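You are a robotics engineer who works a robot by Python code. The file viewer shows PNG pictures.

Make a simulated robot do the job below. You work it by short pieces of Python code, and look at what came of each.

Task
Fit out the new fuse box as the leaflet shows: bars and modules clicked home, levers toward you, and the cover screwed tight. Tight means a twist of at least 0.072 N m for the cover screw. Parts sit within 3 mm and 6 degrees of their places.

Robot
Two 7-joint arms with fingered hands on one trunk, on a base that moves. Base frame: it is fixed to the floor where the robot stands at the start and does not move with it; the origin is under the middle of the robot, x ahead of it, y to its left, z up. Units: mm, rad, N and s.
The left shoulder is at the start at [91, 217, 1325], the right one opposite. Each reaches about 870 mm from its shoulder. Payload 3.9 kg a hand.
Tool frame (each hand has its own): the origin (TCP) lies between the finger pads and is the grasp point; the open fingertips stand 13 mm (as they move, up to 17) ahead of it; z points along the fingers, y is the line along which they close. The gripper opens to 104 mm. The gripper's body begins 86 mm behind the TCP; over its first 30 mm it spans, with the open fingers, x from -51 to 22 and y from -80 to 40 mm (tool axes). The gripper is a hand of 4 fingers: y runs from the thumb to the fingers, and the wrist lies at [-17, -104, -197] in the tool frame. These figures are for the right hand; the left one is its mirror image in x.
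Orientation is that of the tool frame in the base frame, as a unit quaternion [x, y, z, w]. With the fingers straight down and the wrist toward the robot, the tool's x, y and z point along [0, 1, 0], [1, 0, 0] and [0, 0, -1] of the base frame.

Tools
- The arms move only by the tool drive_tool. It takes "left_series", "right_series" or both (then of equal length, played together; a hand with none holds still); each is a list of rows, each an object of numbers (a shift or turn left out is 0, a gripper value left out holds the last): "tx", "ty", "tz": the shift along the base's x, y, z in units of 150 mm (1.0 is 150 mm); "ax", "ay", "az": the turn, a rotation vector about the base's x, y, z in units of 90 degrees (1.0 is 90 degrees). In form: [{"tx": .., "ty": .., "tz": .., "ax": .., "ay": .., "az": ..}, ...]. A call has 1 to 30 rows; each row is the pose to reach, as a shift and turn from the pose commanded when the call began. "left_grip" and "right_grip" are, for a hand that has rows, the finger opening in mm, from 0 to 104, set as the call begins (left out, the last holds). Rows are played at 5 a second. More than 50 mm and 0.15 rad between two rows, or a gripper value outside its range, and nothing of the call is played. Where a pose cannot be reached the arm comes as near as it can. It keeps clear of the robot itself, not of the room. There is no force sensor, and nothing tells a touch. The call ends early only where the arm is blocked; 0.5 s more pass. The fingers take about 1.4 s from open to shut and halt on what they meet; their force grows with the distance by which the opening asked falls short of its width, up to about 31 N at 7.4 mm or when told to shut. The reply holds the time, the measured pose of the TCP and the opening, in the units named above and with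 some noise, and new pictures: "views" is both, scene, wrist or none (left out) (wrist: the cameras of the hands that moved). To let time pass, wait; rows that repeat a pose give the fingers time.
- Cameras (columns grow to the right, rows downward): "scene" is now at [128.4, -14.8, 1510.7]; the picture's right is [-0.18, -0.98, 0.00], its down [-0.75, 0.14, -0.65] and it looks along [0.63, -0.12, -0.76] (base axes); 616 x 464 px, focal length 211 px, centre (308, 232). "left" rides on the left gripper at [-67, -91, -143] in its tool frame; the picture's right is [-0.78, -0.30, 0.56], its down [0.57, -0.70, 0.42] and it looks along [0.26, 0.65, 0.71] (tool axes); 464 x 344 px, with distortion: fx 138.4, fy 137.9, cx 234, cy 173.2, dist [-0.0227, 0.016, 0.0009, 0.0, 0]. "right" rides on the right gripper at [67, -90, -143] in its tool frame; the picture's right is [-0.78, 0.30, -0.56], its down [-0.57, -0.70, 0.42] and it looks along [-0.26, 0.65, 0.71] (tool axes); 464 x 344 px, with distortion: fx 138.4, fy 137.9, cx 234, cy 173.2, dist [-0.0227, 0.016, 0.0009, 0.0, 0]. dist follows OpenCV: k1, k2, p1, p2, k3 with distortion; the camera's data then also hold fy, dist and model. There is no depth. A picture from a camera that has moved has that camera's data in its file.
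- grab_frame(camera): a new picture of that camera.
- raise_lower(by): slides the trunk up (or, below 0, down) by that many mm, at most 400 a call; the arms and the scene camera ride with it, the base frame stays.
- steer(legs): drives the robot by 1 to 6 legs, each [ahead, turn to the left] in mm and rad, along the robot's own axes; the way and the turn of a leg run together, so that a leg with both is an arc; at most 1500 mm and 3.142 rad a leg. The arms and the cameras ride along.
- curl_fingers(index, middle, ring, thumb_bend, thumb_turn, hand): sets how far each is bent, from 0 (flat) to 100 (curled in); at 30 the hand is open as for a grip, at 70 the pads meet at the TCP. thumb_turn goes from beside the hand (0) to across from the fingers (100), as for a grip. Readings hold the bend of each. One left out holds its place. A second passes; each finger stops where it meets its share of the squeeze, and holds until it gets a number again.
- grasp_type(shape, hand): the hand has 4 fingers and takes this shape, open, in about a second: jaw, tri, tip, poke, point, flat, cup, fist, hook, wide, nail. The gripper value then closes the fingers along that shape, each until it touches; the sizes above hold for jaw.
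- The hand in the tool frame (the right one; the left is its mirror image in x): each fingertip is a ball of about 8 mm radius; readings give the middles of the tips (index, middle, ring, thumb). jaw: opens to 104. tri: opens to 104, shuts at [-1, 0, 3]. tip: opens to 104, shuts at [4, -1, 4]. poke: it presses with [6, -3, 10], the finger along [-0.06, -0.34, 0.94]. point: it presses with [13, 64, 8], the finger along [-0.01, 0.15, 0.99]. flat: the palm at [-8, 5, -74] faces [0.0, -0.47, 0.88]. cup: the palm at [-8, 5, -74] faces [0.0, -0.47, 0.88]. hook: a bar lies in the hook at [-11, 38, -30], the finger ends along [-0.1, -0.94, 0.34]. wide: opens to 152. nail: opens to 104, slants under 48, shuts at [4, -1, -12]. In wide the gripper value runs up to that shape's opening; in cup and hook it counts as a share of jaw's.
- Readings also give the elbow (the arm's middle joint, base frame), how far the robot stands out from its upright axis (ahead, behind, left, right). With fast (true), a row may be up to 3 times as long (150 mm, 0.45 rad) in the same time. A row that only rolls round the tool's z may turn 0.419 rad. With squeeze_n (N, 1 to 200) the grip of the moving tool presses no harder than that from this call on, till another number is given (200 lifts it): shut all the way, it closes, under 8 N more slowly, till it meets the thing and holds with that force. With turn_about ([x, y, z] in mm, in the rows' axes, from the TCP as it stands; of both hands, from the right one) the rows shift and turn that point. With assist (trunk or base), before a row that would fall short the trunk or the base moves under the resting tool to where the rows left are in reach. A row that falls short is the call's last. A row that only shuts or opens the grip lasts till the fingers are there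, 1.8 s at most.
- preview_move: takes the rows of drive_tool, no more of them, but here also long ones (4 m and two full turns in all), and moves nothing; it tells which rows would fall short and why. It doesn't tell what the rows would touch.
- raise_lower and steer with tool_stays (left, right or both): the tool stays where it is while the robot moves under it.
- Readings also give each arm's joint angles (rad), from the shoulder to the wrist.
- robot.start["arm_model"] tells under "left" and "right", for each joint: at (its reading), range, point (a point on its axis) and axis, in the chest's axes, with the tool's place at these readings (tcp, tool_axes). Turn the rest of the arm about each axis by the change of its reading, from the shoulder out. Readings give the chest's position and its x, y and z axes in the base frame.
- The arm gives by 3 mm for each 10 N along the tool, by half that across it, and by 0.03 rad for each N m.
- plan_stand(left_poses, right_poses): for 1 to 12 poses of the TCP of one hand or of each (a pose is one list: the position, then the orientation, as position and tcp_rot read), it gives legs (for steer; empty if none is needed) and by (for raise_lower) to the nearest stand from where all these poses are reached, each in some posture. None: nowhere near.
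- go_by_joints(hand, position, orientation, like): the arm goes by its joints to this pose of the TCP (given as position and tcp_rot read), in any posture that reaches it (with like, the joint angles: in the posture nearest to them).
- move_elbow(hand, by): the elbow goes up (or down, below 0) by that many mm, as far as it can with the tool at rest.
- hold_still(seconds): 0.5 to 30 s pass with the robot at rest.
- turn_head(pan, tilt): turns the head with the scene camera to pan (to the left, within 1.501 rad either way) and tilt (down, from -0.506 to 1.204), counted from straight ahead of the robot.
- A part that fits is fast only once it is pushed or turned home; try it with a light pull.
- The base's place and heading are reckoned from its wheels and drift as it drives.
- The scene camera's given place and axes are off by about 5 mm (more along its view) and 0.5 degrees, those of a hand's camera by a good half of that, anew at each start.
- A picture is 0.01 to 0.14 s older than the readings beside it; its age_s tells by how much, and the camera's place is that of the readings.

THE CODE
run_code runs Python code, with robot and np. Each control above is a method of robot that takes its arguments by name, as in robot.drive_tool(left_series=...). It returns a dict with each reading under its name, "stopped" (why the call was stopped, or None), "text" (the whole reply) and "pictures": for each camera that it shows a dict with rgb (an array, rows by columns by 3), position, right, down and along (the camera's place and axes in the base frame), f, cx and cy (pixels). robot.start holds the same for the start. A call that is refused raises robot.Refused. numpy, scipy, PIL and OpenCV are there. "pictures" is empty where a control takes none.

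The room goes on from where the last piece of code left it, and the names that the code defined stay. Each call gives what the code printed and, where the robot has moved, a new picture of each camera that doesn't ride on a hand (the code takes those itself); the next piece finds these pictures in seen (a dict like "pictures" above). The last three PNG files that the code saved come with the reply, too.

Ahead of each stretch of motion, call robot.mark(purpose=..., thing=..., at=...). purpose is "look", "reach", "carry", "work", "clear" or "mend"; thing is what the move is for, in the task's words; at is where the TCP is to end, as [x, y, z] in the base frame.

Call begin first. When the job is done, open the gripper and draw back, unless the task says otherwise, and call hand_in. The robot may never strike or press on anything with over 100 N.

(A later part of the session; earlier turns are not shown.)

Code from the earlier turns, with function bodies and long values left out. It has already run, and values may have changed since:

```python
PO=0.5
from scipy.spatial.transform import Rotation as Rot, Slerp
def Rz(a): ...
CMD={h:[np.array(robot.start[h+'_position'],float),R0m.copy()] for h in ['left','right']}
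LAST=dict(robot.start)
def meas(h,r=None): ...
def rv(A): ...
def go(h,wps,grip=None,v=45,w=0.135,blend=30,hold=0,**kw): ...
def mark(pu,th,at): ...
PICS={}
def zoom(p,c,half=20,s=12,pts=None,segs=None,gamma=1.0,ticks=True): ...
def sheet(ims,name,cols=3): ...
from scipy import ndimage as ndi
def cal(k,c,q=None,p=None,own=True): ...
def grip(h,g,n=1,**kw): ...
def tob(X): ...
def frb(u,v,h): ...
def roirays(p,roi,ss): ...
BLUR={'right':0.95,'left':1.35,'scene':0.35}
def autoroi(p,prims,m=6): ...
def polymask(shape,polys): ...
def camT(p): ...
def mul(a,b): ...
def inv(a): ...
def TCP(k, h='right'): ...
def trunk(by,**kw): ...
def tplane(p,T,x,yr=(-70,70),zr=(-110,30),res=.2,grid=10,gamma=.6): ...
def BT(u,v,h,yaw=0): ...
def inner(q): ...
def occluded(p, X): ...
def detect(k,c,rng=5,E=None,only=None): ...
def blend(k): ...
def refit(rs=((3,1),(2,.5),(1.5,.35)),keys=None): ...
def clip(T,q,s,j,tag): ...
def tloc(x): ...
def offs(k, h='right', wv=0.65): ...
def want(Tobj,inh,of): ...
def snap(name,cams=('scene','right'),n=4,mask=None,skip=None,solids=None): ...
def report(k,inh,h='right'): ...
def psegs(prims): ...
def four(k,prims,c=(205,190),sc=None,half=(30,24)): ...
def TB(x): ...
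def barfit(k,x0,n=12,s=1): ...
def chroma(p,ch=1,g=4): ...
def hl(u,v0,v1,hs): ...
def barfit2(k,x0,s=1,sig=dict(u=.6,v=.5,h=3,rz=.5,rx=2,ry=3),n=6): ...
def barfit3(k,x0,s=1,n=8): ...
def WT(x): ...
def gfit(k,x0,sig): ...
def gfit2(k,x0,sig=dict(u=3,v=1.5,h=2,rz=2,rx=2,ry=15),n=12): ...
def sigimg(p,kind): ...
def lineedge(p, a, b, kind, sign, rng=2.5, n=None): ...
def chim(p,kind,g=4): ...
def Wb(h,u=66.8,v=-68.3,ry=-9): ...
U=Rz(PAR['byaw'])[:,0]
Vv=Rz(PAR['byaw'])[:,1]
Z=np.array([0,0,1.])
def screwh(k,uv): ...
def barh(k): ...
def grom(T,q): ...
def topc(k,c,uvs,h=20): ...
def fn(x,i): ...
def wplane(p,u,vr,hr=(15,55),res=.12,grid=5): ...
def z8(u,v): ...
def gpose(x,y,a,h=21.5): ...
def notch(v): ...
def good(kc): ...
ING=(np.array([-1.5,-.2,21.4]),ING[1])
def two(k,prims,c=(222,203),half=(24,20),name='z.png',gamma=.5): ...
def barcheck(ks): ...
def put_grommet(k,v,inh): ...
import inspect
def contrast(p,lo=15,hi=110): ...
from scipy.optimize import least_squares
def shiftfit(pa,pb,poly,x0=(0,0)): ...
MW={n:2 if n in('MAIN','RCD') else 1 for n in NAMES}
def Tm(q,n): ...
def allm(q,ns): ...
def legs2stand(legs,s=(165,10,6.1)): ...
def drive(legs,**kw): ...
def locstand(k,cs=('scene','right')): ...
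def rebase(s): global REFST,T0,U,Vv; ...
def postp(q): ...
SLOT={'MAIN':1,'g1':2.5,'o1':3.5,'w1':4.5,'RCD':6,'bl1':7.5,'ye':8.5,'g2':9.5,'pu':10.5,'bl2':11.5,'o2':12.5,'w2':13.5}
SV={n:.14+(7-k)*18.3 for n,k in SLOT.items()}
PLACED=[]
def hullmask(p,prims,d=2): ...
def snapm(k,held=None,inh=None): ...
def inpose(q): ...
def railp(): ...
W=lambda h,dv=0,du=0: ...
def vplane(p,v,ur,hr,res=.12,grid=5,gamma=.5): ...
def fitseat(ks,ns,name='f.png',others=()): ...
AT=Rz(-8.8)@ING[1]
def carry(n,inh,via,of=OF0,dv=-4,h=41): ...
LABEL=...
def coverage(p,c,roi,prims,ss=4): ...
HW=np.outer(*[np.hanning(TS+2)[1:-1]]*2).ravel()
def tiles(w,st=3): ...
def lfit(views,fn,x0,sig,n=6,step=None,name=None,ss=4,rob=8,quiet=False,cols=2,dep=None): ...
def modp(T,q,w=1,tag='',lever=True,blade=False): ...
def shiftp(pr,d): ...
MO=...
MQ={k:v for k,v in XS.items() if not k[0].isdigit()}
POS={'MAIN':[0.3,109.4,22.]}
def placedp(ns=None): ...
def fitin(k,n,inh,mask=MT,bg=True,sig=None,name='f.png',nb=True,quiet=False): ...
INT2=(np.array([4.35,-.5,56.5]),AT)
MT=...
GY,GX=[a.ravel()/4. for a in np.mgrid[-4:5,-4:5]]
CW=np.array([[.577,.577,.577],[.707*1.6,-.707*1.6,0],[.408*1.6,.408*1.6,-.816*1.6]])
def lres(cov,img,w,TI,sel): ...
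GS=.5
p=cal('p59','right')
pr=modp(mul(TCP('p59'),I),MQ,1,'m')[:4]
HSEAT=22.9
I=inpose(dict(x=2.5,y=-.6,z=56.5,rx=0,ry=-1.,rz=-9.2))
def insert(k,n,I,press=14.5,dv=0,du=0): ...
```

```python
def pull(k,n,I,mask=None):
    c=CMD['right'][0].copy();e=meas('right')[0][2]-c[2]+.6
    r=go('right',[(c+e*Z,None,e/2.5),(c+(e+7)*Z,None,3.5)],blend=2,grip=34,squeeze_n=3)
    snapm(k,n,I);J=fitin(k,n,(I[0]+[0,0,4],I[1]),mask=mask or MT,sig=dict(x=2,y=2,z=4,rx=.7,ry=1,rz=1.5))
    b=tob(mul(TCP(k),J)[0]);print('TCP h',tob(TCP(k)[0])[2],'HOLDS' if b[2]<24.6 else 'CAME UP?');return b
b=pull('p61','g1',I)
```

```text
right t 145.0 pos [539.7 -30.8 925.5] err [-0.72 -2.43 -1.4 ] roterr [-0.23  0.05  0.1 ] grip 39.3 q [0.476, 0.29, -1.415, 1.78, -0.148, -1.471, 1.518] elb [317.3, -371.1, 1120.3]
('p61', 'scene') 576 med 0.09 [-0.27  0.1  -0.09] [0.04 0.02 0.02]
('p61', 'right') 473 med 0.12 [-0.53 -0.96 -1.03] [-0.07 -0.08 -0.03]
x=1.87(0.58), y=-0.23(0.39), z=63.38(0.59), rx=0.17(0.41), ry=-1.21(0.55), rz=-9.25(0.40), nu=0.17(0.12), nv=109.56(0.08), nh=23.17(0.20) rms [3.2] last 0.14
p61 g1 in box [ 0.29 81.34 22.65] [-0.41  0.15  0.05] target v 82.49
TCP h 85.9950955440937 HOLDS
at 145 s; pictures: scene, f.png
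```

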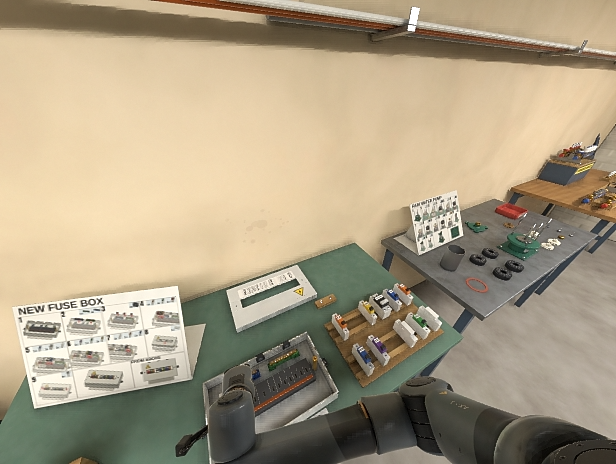

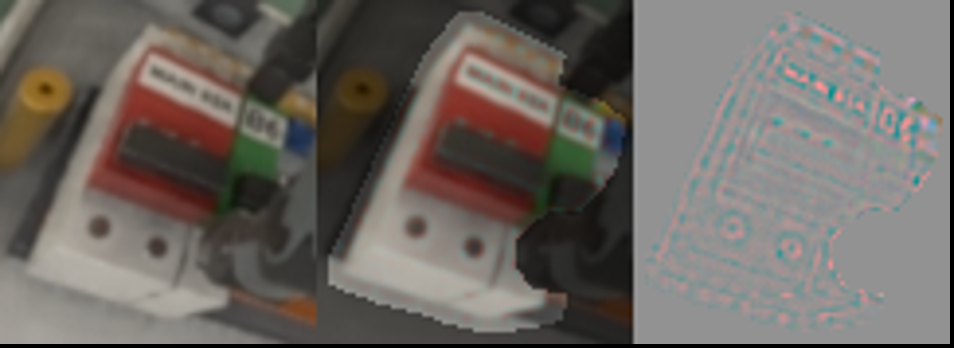

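```python
OFT=(np.array([-.8,-.9,-.4]),np.eye(3));OFR=(np.array([-1.5,.4,-.9]),np.eye(3))
INT=(np.array([4.35,-1.,56.]),AT);INT2=(np.array([3.3,-.6,56.5]),Rz(-9.2)@ING[1])
def fetch(n,k,inh=INT,inh2=INT2,g=56,sq=16):
    G=want(Tm(MQ,n),inh,OFT);c=CMD['right'][0].copy();b=tob(c);gb=tob(G[0])
    mark('reach',LABEL[n],G[0])
    wp=[(c+2*Z,None,2),(frb(b[0],b[1],108),None,22)] if b[2]<100 else []
    a=np.array([b[0],b[1],0]);d=np.array([gb[0],gb[1],0])-a;d/=np.linalg.norm(d)
    wp+=[(frb(*(a+25*d+[0,0,122])),G[1]),(frb(*(gb*[1,1,0]-25*d+[0,0,122])),G[1]),(G[0]+28*Z,G[1],30),(G[0],G[1],13)]
    go('right',wp,grip=g,blend=16,squeeze_n=sq)
    snapm(k);J=fitin(k,n,inh,mask=MO,bg=False,sig=dict(x=2.5,y=2.5,z=1,rx=.5,ry=.5,rz=.7),name=None,quiet=True)
    print('in hand: fit',J[0],'by camera pose',mul(inv(TCP(k)),Tm(MQ,n))[0])
    return J
def lift_carry(n,k,via,inh2=INT2,sq=16,mask=None):
    r=grip('right',0,squeeze_n=sq);print(r['right_fingertips'])
    if r['right_grip_width']<30: print('NO GRIP');return
    carry(n,inh2,via,of=OFR,dv=-3.5,h=41.5)
    snapm(k,n,inh2);I=fitin(k,n,inh2,mask=mask or MT,sig=dict(x=2,y=1.5,z=.8,rx=1.,ry=2.5,rz=2))
    p=cal(k,'right');pr=modp(mul(TCP(k),I),MQ,MW[n],'m',n[0]!='w')[:4]
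    sheet([zoom(p,(214,206),(32,39),9,gamma=.8),zoom(p,(214,206),(32,39),9,segs=psegs(pr),gamma=.8)],'z.png',2);print(LAST['right_fingertips'])
    return I
PLACED.append('g1');POS['g1']=[.2,81.7,22.9]
J=fetch('o1','p62')
if abs(J[0][0]-4.35)<2.2: I=lift_carry('o1','p63',[(62,-290,148),(25,-160,148),(0,15,118)])
```

```text
right t 148.1 pos [ 641.6 -388.2  919.4] err [-1.38 -1.41  1.63] roterr [0.17 0.09 0.17] grip 57.2 q [0.347, 1.079, -1.011, 1.845, 0.269, -0.77, 1.145] elb [250.3, -560.1, 1233.7]
('p62', 'scene') 819 med 0.09 [-0.19  0.03  0.23] [0.03 0.   0.  ]
('p62', 'right') 479 med 0.09 [-1.15 -0.24  1.4 ] [-0.09  0.05 -0.07]
p62 o1 in box [  62.28 -285.44   21.63] [ 0.05  0.08 -0.01] target v 64.19
in hand: fit [ 4.53 -0.39 56.01] by camera pose [ 4.35 -0.45 55.97]
right t 149.6 pos [ 642.  -387.5  918.2] err [-0.98 -0.71  0.43] roterr [ 0.   -0.07  0.17] grip 38.3 q [0.344, 1.079, -1.009, 1.847, 0.264, -0.771, 1.148] elb [250.3, -560.1, 1233.7]
[[8.6, 24.9, 3.3], [-10.6, -3.8, -50.5], [-29.3, -6.8, -59.0], [-2.4, -30.0, 3.3]]
right t 152.6 pos [541.7 -51.3 937.9] err [-0.49 -1.26 -0.69] roterr [ 0.   -0.07  0.41] grip 37.7 q [0.482, 0.356, -1.398, 1.857, -0.127, -1.489, 1.491] elb [320.6, -388.2, 1129.5]
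('p63', 'scene') 561 med 0.10 [-0.05 -0.04  0.02] [0.04 0.01 0.01]
('p63', 'right') 549 med 0.12 [-0.39 -0.27 -0.92] [-0.11 -0.07 -0.04]
x=3.44(0.50), y=-1.32(0.33), z=56.66(0.47), rx=-0.02(0.40), ry=-0.48(0.54), rz=-9.43(0.43), nu=0.26(0.16), nv=81.86(0.16), nh=22.87(0.26) rms [2.7] last 0.16
p63 o1 in box [-1.34 60.83 41.38] [-0.45  0.08  0.57] target v 64.19
[[8.6, 24.9, 3.3], [-10.7, -2.9, -57.2], [-30.2, -5.0, -64.4], [-1.4, -29.6, 2.6]]
at 153 s; pictures: scene, f.png, z.png
```

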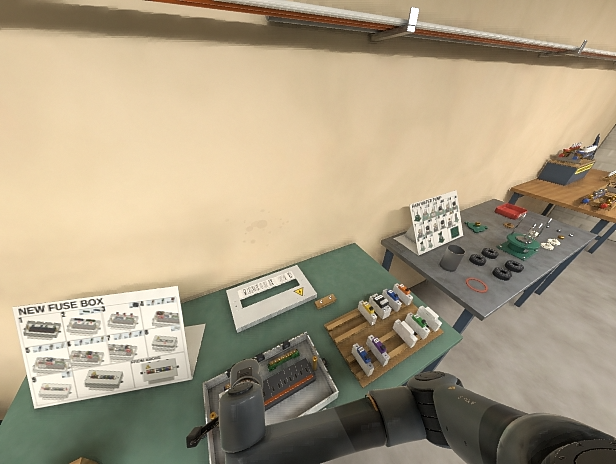

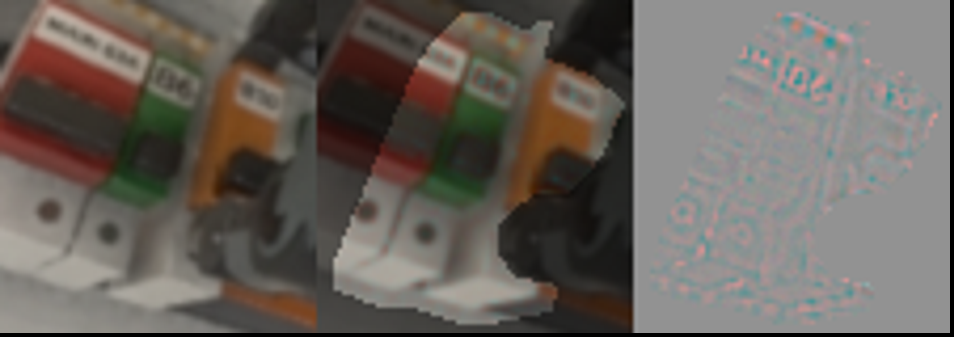

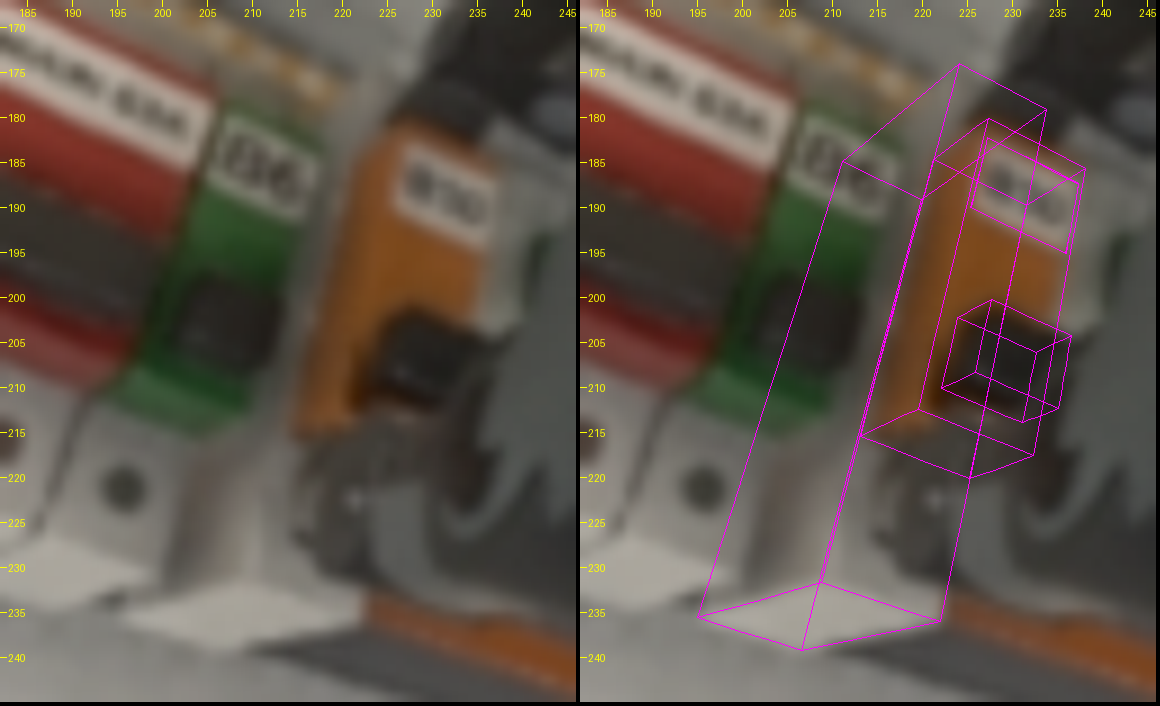

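```python
def finish(kh,kp,n,I,dv=.3,mask=None):
    if not insert(kh,n,I,dv=dv): return False
    h=tob(mul(meas('right'),I)[0])[2]
    if h>25.8: print('NOT DOWN');return False
    b=pull(kp,n,I,mask)
    if b[2]>=24.6: return False
    PLACED.append(n);POS[n]=[b[0]*.6,SV[n]+.6*(b[1]-SV[n]),HSEAT];return True
if finish('p63','p64','o1',I):
    J=fetch('w1','p65')
    if abs(mul(inv(TCP('p65')),Tm(MQ,'w1'))[0][0]-4.35)<2.2: I=lift_carry('w1','p66',[(-61,-476,168),(-45,-270,168),(-12,-135,150),(0,0,116)])
```

```text
right t 153.8 pos [542.  -47.6 925.8] err [-0.8  -1.1  -0.85] roterr [ 0.11 -0.16 -0.06] grip 37.7 q [0.469, 0.339, -1.407, 1.813, -0.147, -1.464, 1.518] elb [316.0, -385.8, 1128.3]
right t 155.1 pos [542.1 -46.5 918.8] err [-0.7  -0.    7.15] roterr [ 0.18 -0.56 -0.14] grip 38.3 q [0.463, 0.335, -1.41, 1.789, -0.159, -1.44, 1.525] elb [317.4, -382.8, 1129.3]
module by readings [ 1.76 64.47 22.48] force ~26 N [[8.6, 24.9, 3.3], [-10.7, -2.9, -57.2], [-29.8, -4.0, -64.4], [-0.9, -29.0, 2.4]]
right t 156.6 pos [541.2 -47.  925.5] err [-1.6 -0.5 -0.9] roterr [-0.05  0.01  0.02] grip 40.7 q [0.464, 0.337, -1.401, 1.812, -0.148, -1.464, 1.508] elb [317.4, -382.8, 1129.3]
('p64', 'scene') 576 med 0.09 [-0.21  0.14 -0.  ] [0.04 0.02 0.01]
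('p64', 'right') 518 med 0.11 [-0.32 -0.39 -0.78] [-0.02 -0.1  -0.05]
x=3.58(0.50), y=-1.35(0.31), z=60.71(0.40), rx=-0.05(0.37), ry=-0.44(0.54), rz=-9.08(0.39), nu=0.35(0.15), nv=81.82(0.15), nh=22.78(0.24) rms [3.5] last 0.11
p64 o1 in box [-0.6  65.01 24.68] [-0.    0.06 -0.63] target v 64.19
TCP h 85.36948846285064 CAME UP?
at 157 s; pictures: scene, f.png
```

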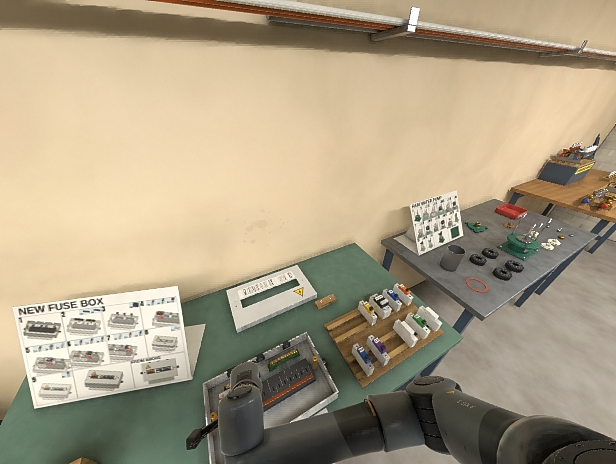

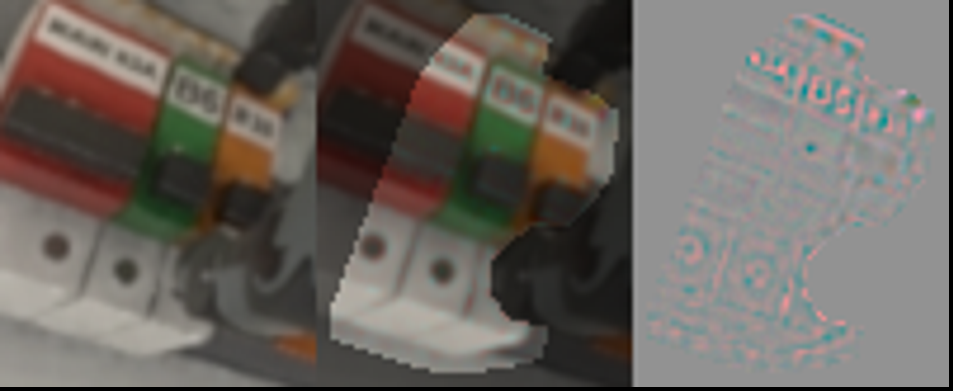

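```python
def seatfit(k,n,mask=None,name='f.png'):
    p=cal(k,'right');prevn=[m for m in PLACED if SLOT[m]<SLOT[n]];out=[]
    for h0 in(22.,25.):
        x0=dict(u=0.,v=SV[n]-.3,h=h0,a=0.);fn=lambda q,i:modp(BT(q['u'],q['v'],q['h'],q['a']),MQ,MW[n],'m',n[0]!='w')
        pr=fn(x0,0);m=np.maximum(polymask(p['rgb'].shape,[mask or MT]),1-hullmask(p,pr,3))
        q=lfit([(p,'right',m,autoroi(p,pr,6))],lambda q,i:fn(q,i)+railp()+placedp(prevn[-2:]),x0,dict(u=.5,v=.5,h=5,a=.7),n=5,name=name,quiet=True);out.append([q['u'],q['v'],q['h'],q['a']])
    print(k,n,'seat',np.array(out),'target v %.2f'%SV[n]);return np.mean(out,0)
seatfit('p61','g1');seatfit('p64','o1')
p=cal('p64','right');zoom(p,(205,206),(42,39),10,gamma=.8).save('z.png');print(LAST['right_fingertips'])
```

```text
p61 g1 seat [[ 0.13 82.02 23.14  0.27]
 [ 0.09 82.09 23.31  0.32]] target v 82.49
p64 o1 seat [[ 0.05 64.13 23.45 -0.01]
 [-0.   64.2  23.57 -0.02]] target v 64.19
[[9.4, 26.7, 4.7], [-11.4, -2.9, -53.9], [-30.0, -5.9, -60.6], [0.4, -30.5, 3.3]]
at 157 s; pictures: f.png, z.png
```

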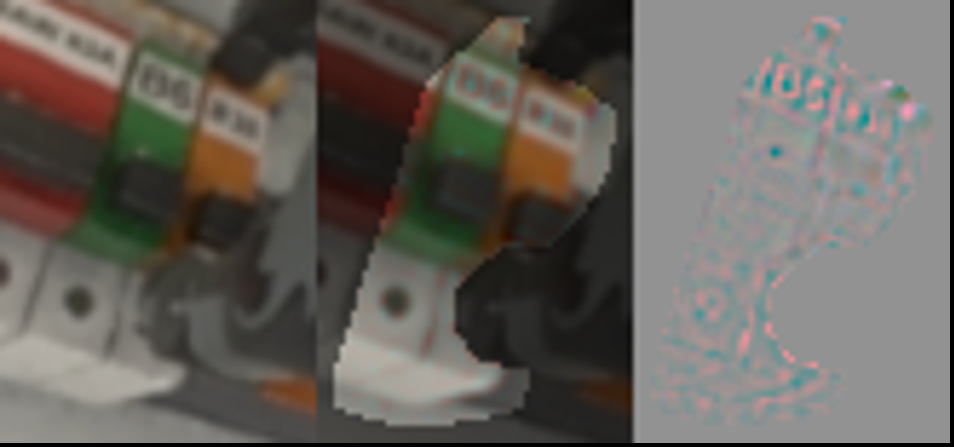

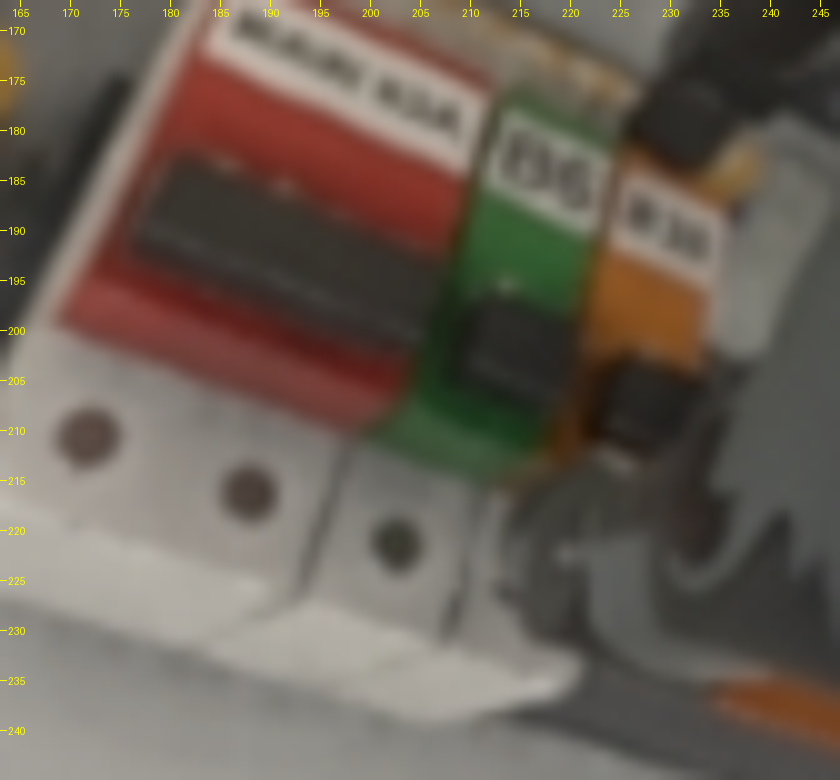

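```python
PLACED.append('o1');POS['o1']=[0,64.1,HSEAT];POS['g1']=[.2,81.9,HSEAT]
def pull(k,n,I,mask=None,sq=4):
    c=CMD['right'][0].copy();e=meas('right')[0][2]-c[2]+.6
    r=go('right',[(c+e*Z,None,e/2.5),(c+(e+6.5)*Z,None,3.3)],blend=2,grip=34,squeeze_n=sq)
    snapm(k,n,I);b=seatfit(k,n,mask,name='g.png');t=tob(TCP(k)[0])[2]
    print('TCP h %.1f, cmd h %.1f'%(t,tob(CMD['right'][0])[2]),'HOLDS' if b[2]<24.6 else 'CAME UP?');return b
J=fetch('w1','p65')
if abs(mul(inv(TCP('p65')),Tm(MQ,'w1'))[0][0]-4.35)<2.2: I=lift_carry('w1','p66',[(-61,-476,168),(-45,-270,168),(-12,-135,150),(0,0,116)])
```

```text
right t 160.7 pos [ 540.7 -586.7  918.2] err [-0.34 -1.05  0.43] roterr [ 0.08 -0.15  0.01] grip 57.7 q [0.072, 1.546, -0.969, 1.745, 0.157, -0.161, 1.36] elb [174.0, -602.3, 1347.2]
('p65', 'scene') 796 med 0.09 [-0.15 -0.09  0.16] [0.03 0.01 0.01]
('p65', 'right') 325 med 0.08 [-0.4   0.66  0.95] [-0.06  0.04 -0.09]
p65 w1 in box [ -61.56 -471.37   21.09] [-0.21  0.03  0.  ] target v 45.89
in hand: fit [ 4.06 -0.82 55.95] by camera pose [ 3.82 -0.87 55.36]
right t 161.4 pos [ 540.9 -586.6  918.3] err [-0.14 -0.95  0.53] roterr [ 0.16 -0.24  0.01] grip 48.1 q [0.068, 1.546, -0.963, 1.745, 0.155, -0.161, 1.361] elb [172.7, -602.9, 1341.5]
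[[9.4, 30.7, 4.8], [-11.0, -3.9, -45.6], [-29.7, -6.6, -53.6], [0.4, -33.0, 3.3]]
right t 165.3 pos [543.6 -69.7 937.1] err [-0.66 -1.48 -1.49] roterr [0.08 0.01 0.41] grip 35.4 q [0.499, 0.426, -1.407, 1.902, -0.103, -1.47, 1.506] elb [323.1, -408.5, 1136.6]
('p66', 'scene') 555 med 0.10 [-0.08  0.09 -0.15] [0.04 0.02 0.02]
('p66', 'right') 572 med 0.11 [-0.75 -1.05 -0.99] [-0.1  -0.08 -0.11]
x=0.62(0.71), y=-0.85(0.54), z=57.68(0.58), rx=0.78(0.62), ry=-3.77(0.77), rz=-8.57(0.55), nu=0.28(0.16), nv=63.67(0.15), nh=23.01(0.26) rms [3.6] last 0.23
p66 w1 in box [-1.87 39.44 39.69] [-3.62  1.24 -0.15] target v 45.89
[[9.1, 22.0, 4.3], [-11.4, -3.3, -57.2], [-30.2, -4.0, -64.7], [1.3, -33.0, 3.8]]
at 165 s; pictures: scene, f.png, z.png
```

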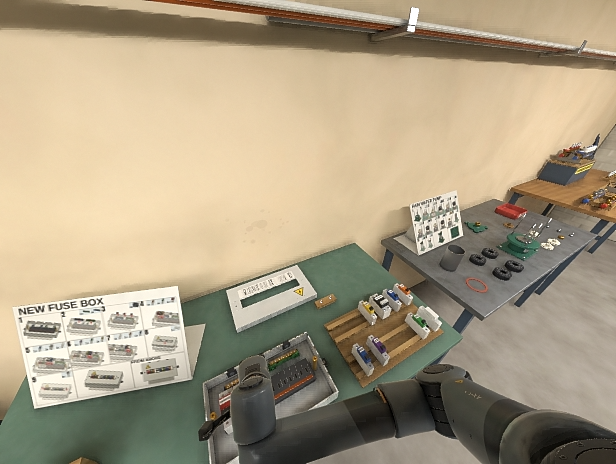

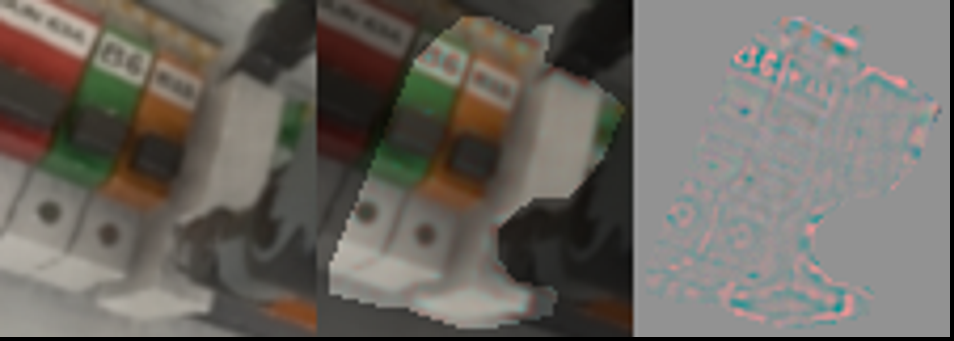

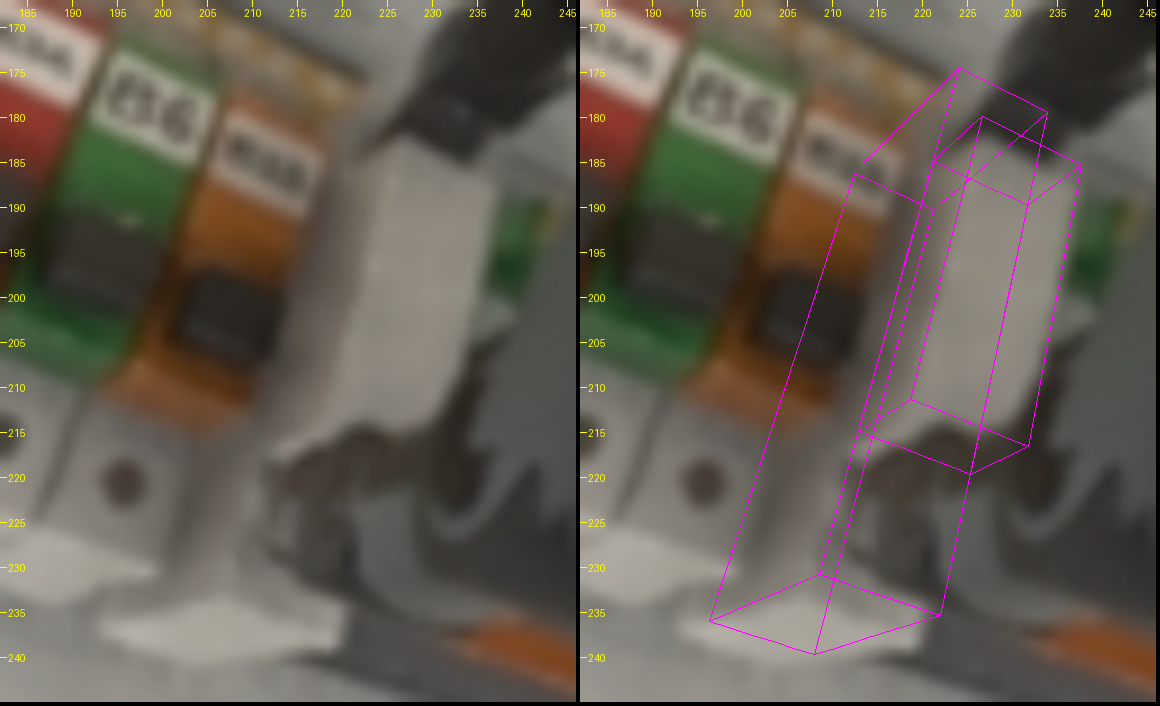

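```python
MW1=[(222,181),(227,166),(248,145),(300,145),(300,242),(252,238),(230,237),(222,235),(214,234),(208,229),(210,220),(216,216),(222,213),(229,213),(234,207),(238,202),(243,190),(234,185)]
for y0,z0 in((-5,56.5),(-4,59)):
    I=fitin('p66','w1',(np.array([4.3,y0,z0]),Rz(-8.3)@ING[1]),mask=MW1,sig=dict(x=2.5,y=2.5,z=2,rx=2.,ry=2.5,rz=2))
p=cal('p66','right');pr=modp(mul(TCP('p66'),I),MQ,1,'m',False)
sheet([zoom(p,(214,206),(32,39),11,gamma=.8),zoom(p,(214,206),(32,39),11,segs=psegs(pr),gamma=.8)],'z.png',2)
```

```text
x=5.10(0.61), y=-4.70(0.41), z=56.02(0.91), rx=-0.17(0.56), ry=0.40(0.73), rz=-7.89(0.49), nu=0.26(0.16), nv=63.66(0.15), nh=23.02(0.26) rms [3.1] last 0.18
p66 w1 in box [-4.99 44.45 41.36] [ 0.46 -0.02 -0.84] target v 45.89
x=5.27(0.63), y=-4.65(0.40), z=56.43(0.86), rx=-0.10(0.57), ry=0.77(0.78), rz=-8.04(0.50), nu=0.26(0.16), nv=63.66(0.15), nh=23.02(0.26) rms [3.1] last 0.28
p66 w1 in box [-4.92 44.62 40.95] [ 0.83  0.01 -0.69] target v 45.89
at 165 s; pictures: f.png, z.png
```

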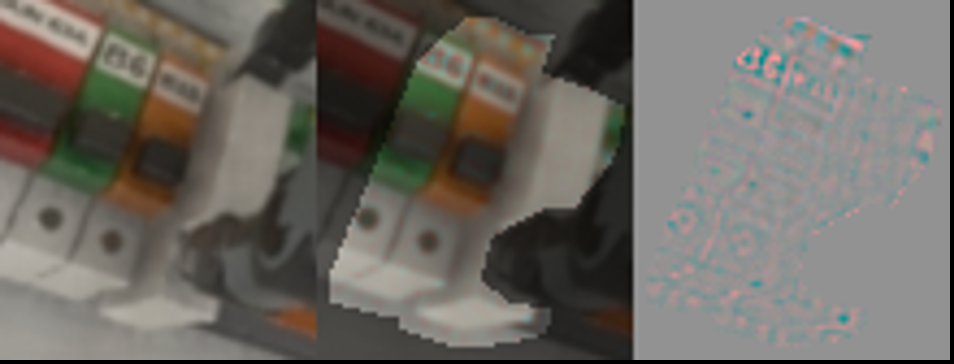

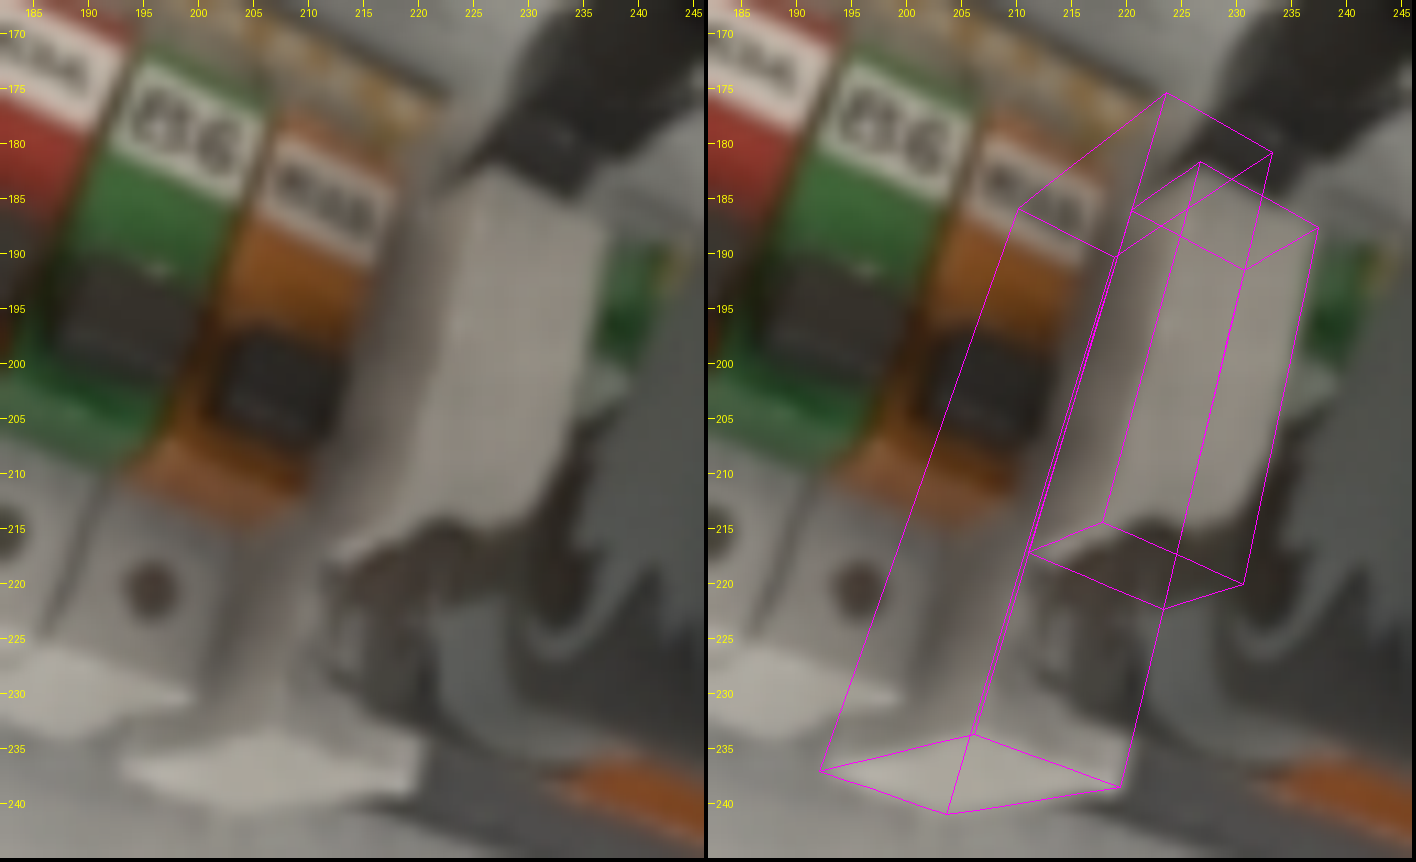

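```python
I=inpose(dict(x=5.15,y=-4.7,z=56.2,rx=-.15,ry=.5,rz=-8.05))
def lift_carry(n,k,via,inh2=INT2,sq=16,mask=None):
    r=grip('right',0,squeeze_n=sq)
    if r['right_grip_width']>41: r=grip('right',None,2)
    print(r['right_fingertips'])
    if r['right_grip_width']<30: print('NO GRIP');return
    carry(n,inh2,via,of=OFR,dv=-3.5,h=41.5)
    f=np.array(LAST['right_fingertips']);i0=(np.array([inh2[0][0],(f[0,1]+f[3,1])/2+1.4,inh2[0][2]]),inh2[1])
    snapm(k,n,i0);I=fitin(k,n,i0,mask=mask or MT,sig=dict(x=2,y=1.5,z=.8,rx=1.,ry=2.5,rz=2))
    p=cal(k,'right');pr=modp(mul(TCP(k),I),MQ,MW[n],'m',n[0]!='w')[:4]
    sheet([zoom(p,(214,206),(32,39),9,gamma=.8),zoom(p,(214,206),(32,39),9,segs=psegs(pr),gamma=.8)],'z.png',2);print(LAST['right_fingertips'])
    return I
def centred(k,n): return abs(mul(inv(TCP(k)),Tm(MQ,n))[0][0]-4.35)<2.2
if finish('p66','p67','w1',I,dv=.1,mask=MW1):
    J=fetch('RCD','p68')
    if centred('p68','RCD'): I=lift_carry('RCD','p69',[(62,-476,168),(55,-390,168),(20,-160,150),(0,-30,118)],sq=20)
```

```text
right t 166.5 pos [547.4 -64.4 929.4] err [-1.39  0.97  2.44] roterr [ 0.08 -0.2   0.37] grip 35.0 q [0.518, 0.41, -1.424, 1.859, -0.098, -1.449, 1.515] elb [325.6, -403.5, 1138.7]
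RESISTS 2.441976893885567 -1.4908519552043344 [-2.19 -0.33 -1.53]
at 166 s; pictures: scene
```

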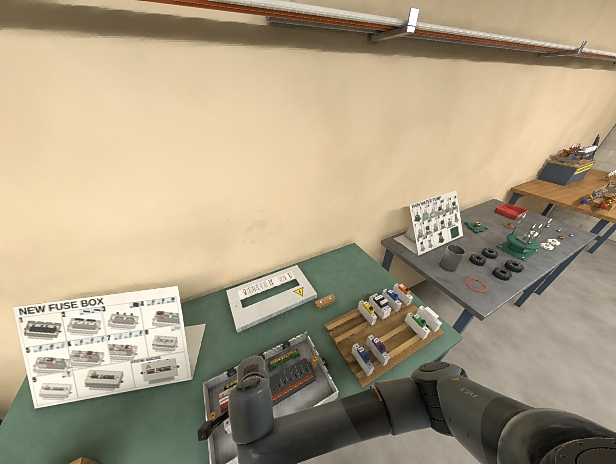

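```python
snapm('p67','w1',I);I2=fitin('p67','w1',I,mask=MW1,sig=dict(x=2.5,y=2.5,z=1,rx=2.,ry=2.5,rz=2));print(LAST['right_fingertips'],tob(TCP('p67')[0]),tob(CMD['right'][0]))
p=cal('p67','right');pr=modp(mul(TCP('p67'),I2),MQ,1,'m',False)
sheet([zoom(p,(214,206),(32,39),11,gamma=.8),zoom(p,(214,206),(32,39),11,segs=psegs(pr),gamma=.8)],'z.png',2)
```

```text
('p67', 'scene') 558 med 0.10 [-0.08  0.09 -0.1 ] [0.03 0.02 0.02]
('p67', 'right') 472 med 0.12 [-0.19  0.12 -0.16] [-0.12 -0.04 -0.09]
x=4.42(0.60), y=-4.93(0.41), z=56.04(0.70), rx=0.25(0.50), ry=0.42(0.64), rz=-8.66(0.41), nu=0.28(0.15), nv=63.69(0.15), nh=23.01(0.25) rms [3.3] last 0.21
p67 w1 in box [ 0.06 46.   33.42] [-0.12  0.16  0.42] target v 45.89
[[9.1, 22.0, 4.3], [-11.4, -3.3, -57.2], [-30.2, -4.0, -64.7], [0.1, -33.7, 3.0]] [ 4.24 41.54 89.52] [ 6.33 40.87 87.27]
at 166 s; pictures: f.png, z.png
```

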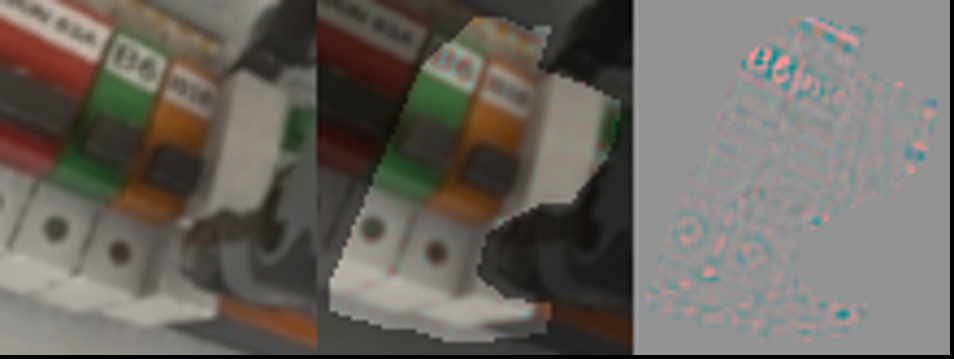

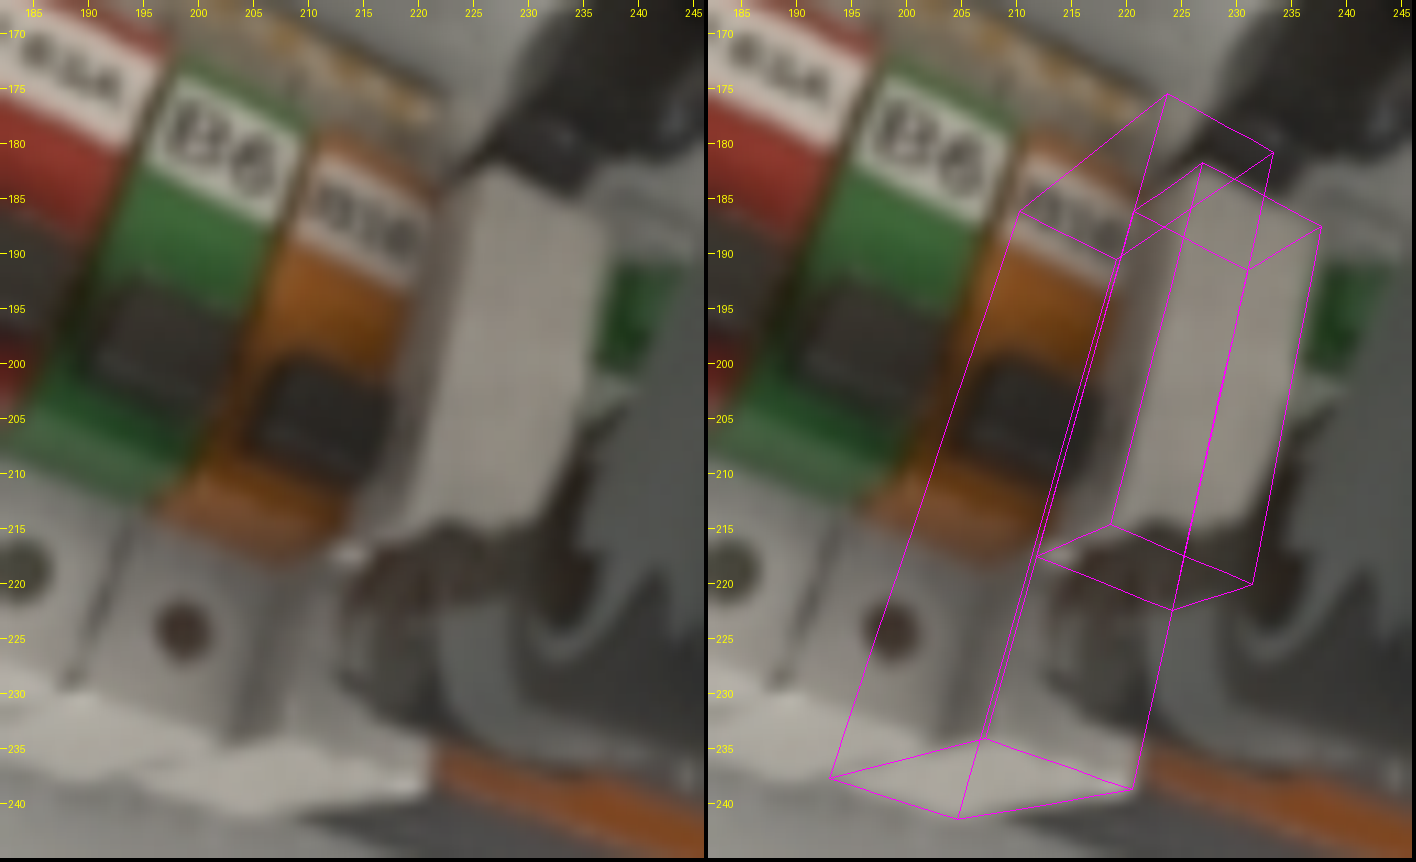

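```python
c=CMD['right'][0].copy();mark('mend',LABEL['w1'],c-12*Z)
go('right',[(c+5*Z,None,5),(c+6.5*Z-.6*Vv+.2*U,None,2)],blend=2)
snapm('p68','w1',I2);I3=fitin('p68','w1',I2,mask=MW1,sig=dict(x=2.5,y=2.5,z=.5,rx=2.,ry=2.5,rz=2));print(LAST['right_fingertips'],tob(TCP('p68')[0]),tob(CMD['right'][0]))
```

```text
right t 167.2 pos [548.1 -66.7 932.7] err [-0.95 -0.76 -0.76] roterr [ 0.08 -0.2   0.37] grip 35.0 q [0.518, 0.415, -1.419, 1.873, -0.096, -1.457, 1.51] elb [325.5, -407.7, 1141.9]
('p68', 'scene') 554 med 0.09 [-0.08  0.1  -0.11] [0.04 0.02 0.02]
('p68', 'right') 464 med 0.13 [-1.   -0.72 -1.08] [-0.14 -0.07 -0.05]
x=4.74(0.60), y=-4.82(0.41), z=56.00(0.45), rx=0.26(0.50), ry=0.42(0.66), rz=-8.77(0.40), nu=0.31(0.15), nv=63.71(0.14), nh=23.00(0.26) rms [3.0] last 0.04
p68 w1 in box [ 0.27 45.17 37.57] [-0.14  0.22  0.55] target v 45.89
[[9.1, 22.0, 4.3], [-11.4, -3.3, -57.2], [-30.2, -4.0, -64.7], [0.1, -33.7, 3.0]] [ 4.35 40.44 93.64] [ 6.53 40.27 93.77]
at 167 s; pictures: scene, f.png
```

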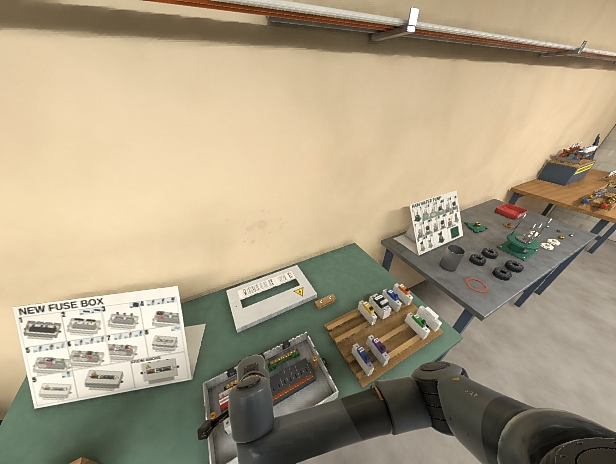

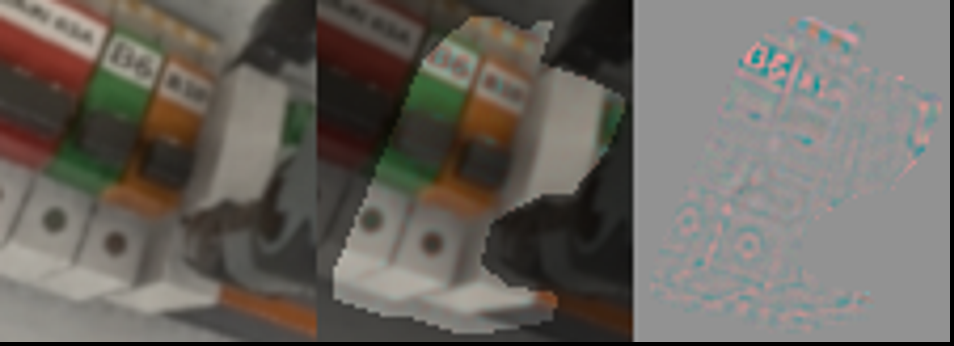

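```python
c=CMD['right'][0].copy()-.15*Vv
r=go('right',[(c-7.5*Z,None,3)],blend=4)
e=meas('right')[0][2]-CMD['right'][0][2]
if e<1.2:
    mark('work',LABEL['w1'],c-15*Z)
    r=go('right',[(c-14.5*Z,None,4),(c-23.5*Z,None,3)],blend=4,hold=1)
    print(tob(mul(meas('right'),I3)[0]))
else:
    snapm('p69','w1',I3);I4=fitin('p69','w1',I3,mask=MW1,sig=dict(x=2.5,y=2.5,z=.5,rx=2.,ry=2.5,rz=2))
```

```text
right t 168.1 pos [547.9 -65.5 928.4] err [-1.17  0.59  2.44] roterr [ 0.08 -0.2   0.37] grip 34.9 q [0.515, 0.412, -1.422, 1.857, -0.101, -1.443, 1.513] elb [327.5, -403.8, 1138.5]
('p69', 'scene') 552 med 0.10 [-0.14  0.13 -0.19] [0.04 0.02 0.02]
('p69', 'right') 465 med 0.12 [-0.02  0.45 -0.53] [-0.12 -0.08 -0.1 ]
x=5.34(0.64), y=-5.34(0.38), z=55.80(0.46), rx=0.54(0.48), ry=1.34(0.67), rz=-8.92(0.44), nu=0.28(0.14), nv=63.76(0.14), nh=23.11(0.25) rms [3.3] last 0.21
p69 w1 in box [-0.21 46.42 32.47] [0.85 0.38 0.71] target v 45.89
at 168 s; pictures: scene, f.png
```

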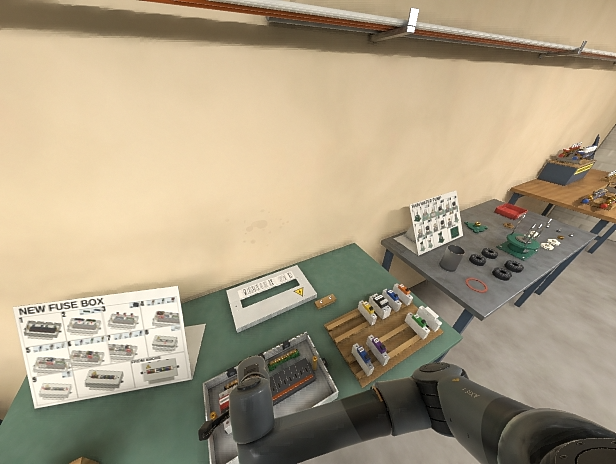

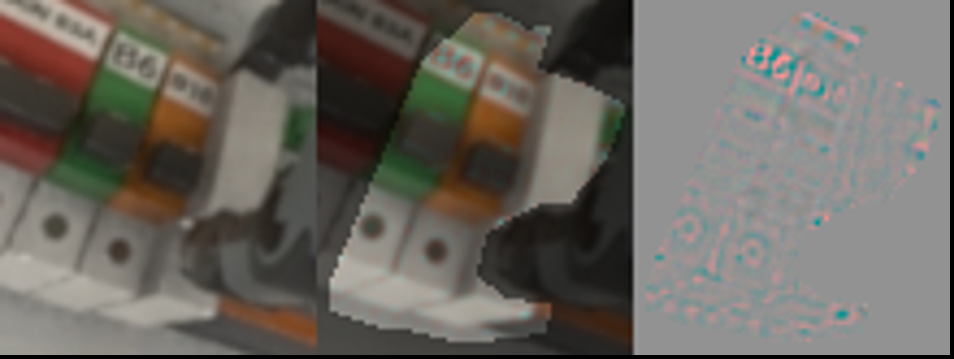

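```python
for k in['p66','p67','p68','p69']: print(k,tob(TCP(k)[0]),tob(PICS[k]['cmd']['right'][0]),np.degrees(rv(TCP(k)[1]@PICS[k]['cmd']['right'][1].T)),PICS[k]['read']['right_fingertips'])
def shiftfit(pa,pb,poly,x0=(0.01,0.01)):
    a=pa['rgb'].astype(float);b=pb['rgb'].astype(float)
    m=polymask(a.shape,[poly])>0;yy,xx=np.nonzero(m)
    def f(x):
        v=np.stack([ndi.map_coordinates(b[...,c],[yy+x[1],xx+x[0]],order=3,mode='nearest') for c in range(3)],1)
        return (v*x[2]+x[3]-a[yy,xx]).ravel()
    s=least_squares(f,[*x0,1,0],x_scale=[1,1,.1,10],diff_step=1e-3,method='lm');return s.x[:2],np.sqrt(np.mean(s.fun**2))
for k in['p66','p67','p69']:
    a,b=PICS['p68']['right'],PICS[k]['right']
    print(k,'nose rear',shiftfit(a,b,[(224,178),(238,184),(236,200),(222,196)]),'front corner',shiftfit(a,b,[(214,233),(224,233),(224,242),(212,243)]),'thumb',shiftfit(a,b,[(213,213),(232,211),(232,230),(213,230)]))
sheet([zoom(contrast(cal(k,'right'),40,190),(207,227),(26,20),17) for k in['p67','p68','p69','p64']],'z.png',2)
```

```text
p66 [-0.95 38.71 97.37] [ 1.51 38.55 98.9 ] [0.05 0.18 0.47] [[9.1, 22.0, 4.3], [-11.4, -3.3, -57.2], [-30.2, -4.0, -64.7], [1.3, -33.0, 3.8]]
p67 [ 4.24 41.54 89.52] [ 6.33 40.87 87.27] [ 0.02 -0.1   0.27] [[9.1, 22.0, 4.3], [-11.4, -3.3, -57.2], [-30.2, -4.0, -64.7], [0.1, -33.7, 3.0]]
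p68 [ 4.35 40.44 93.64] [ 6.53 40.27 93.77] [-0.01 -0.05  0.29] [[9.1, 22.0, 4.3], [-11.4, -3.3, -57.2], [-30.2, -4.0, -64.7], [0.1, -33.7, 3.0]]
p69 [ 4.26 40.95 88.34] [ 6.53 40.12 86.27] [ 0.06 -0.1   0.3 ] [[9.1, 22.0, 4.3], [-11.4, -3.3, -57.2], [-30.2, -4.0, -64.7], [0.1, -33.7, 3.0]]
p66 nose rear (array([-0.19,  0.07]), np.float64(5.0197042279203865)) front corner (array([-0.76, -0.3 ]), np.float64(19.248117811255145)) thumb (array([-0.53, -0.17]), np.float64(5.631879171428603))
p67 nose rear (array([ 0.25, -0.08]), np.float64(4.068010912167777)) front corner (array([0.34, 0.1 ]), np.float64(4.976883334436695)) thumb (array([0.2 , 0.03]), np.float64(5.107224161838594))
p69 nose rear (array([ 0.41, -0.16]), np.float64(5.506162105906546)) front corner (array([0.41, 0.08]), np.float64(5.049848121202781)) thumb (array([0.32, 0.03]), np.float64(6.5507415793526995))
at 168 s; pictures: z.png
```

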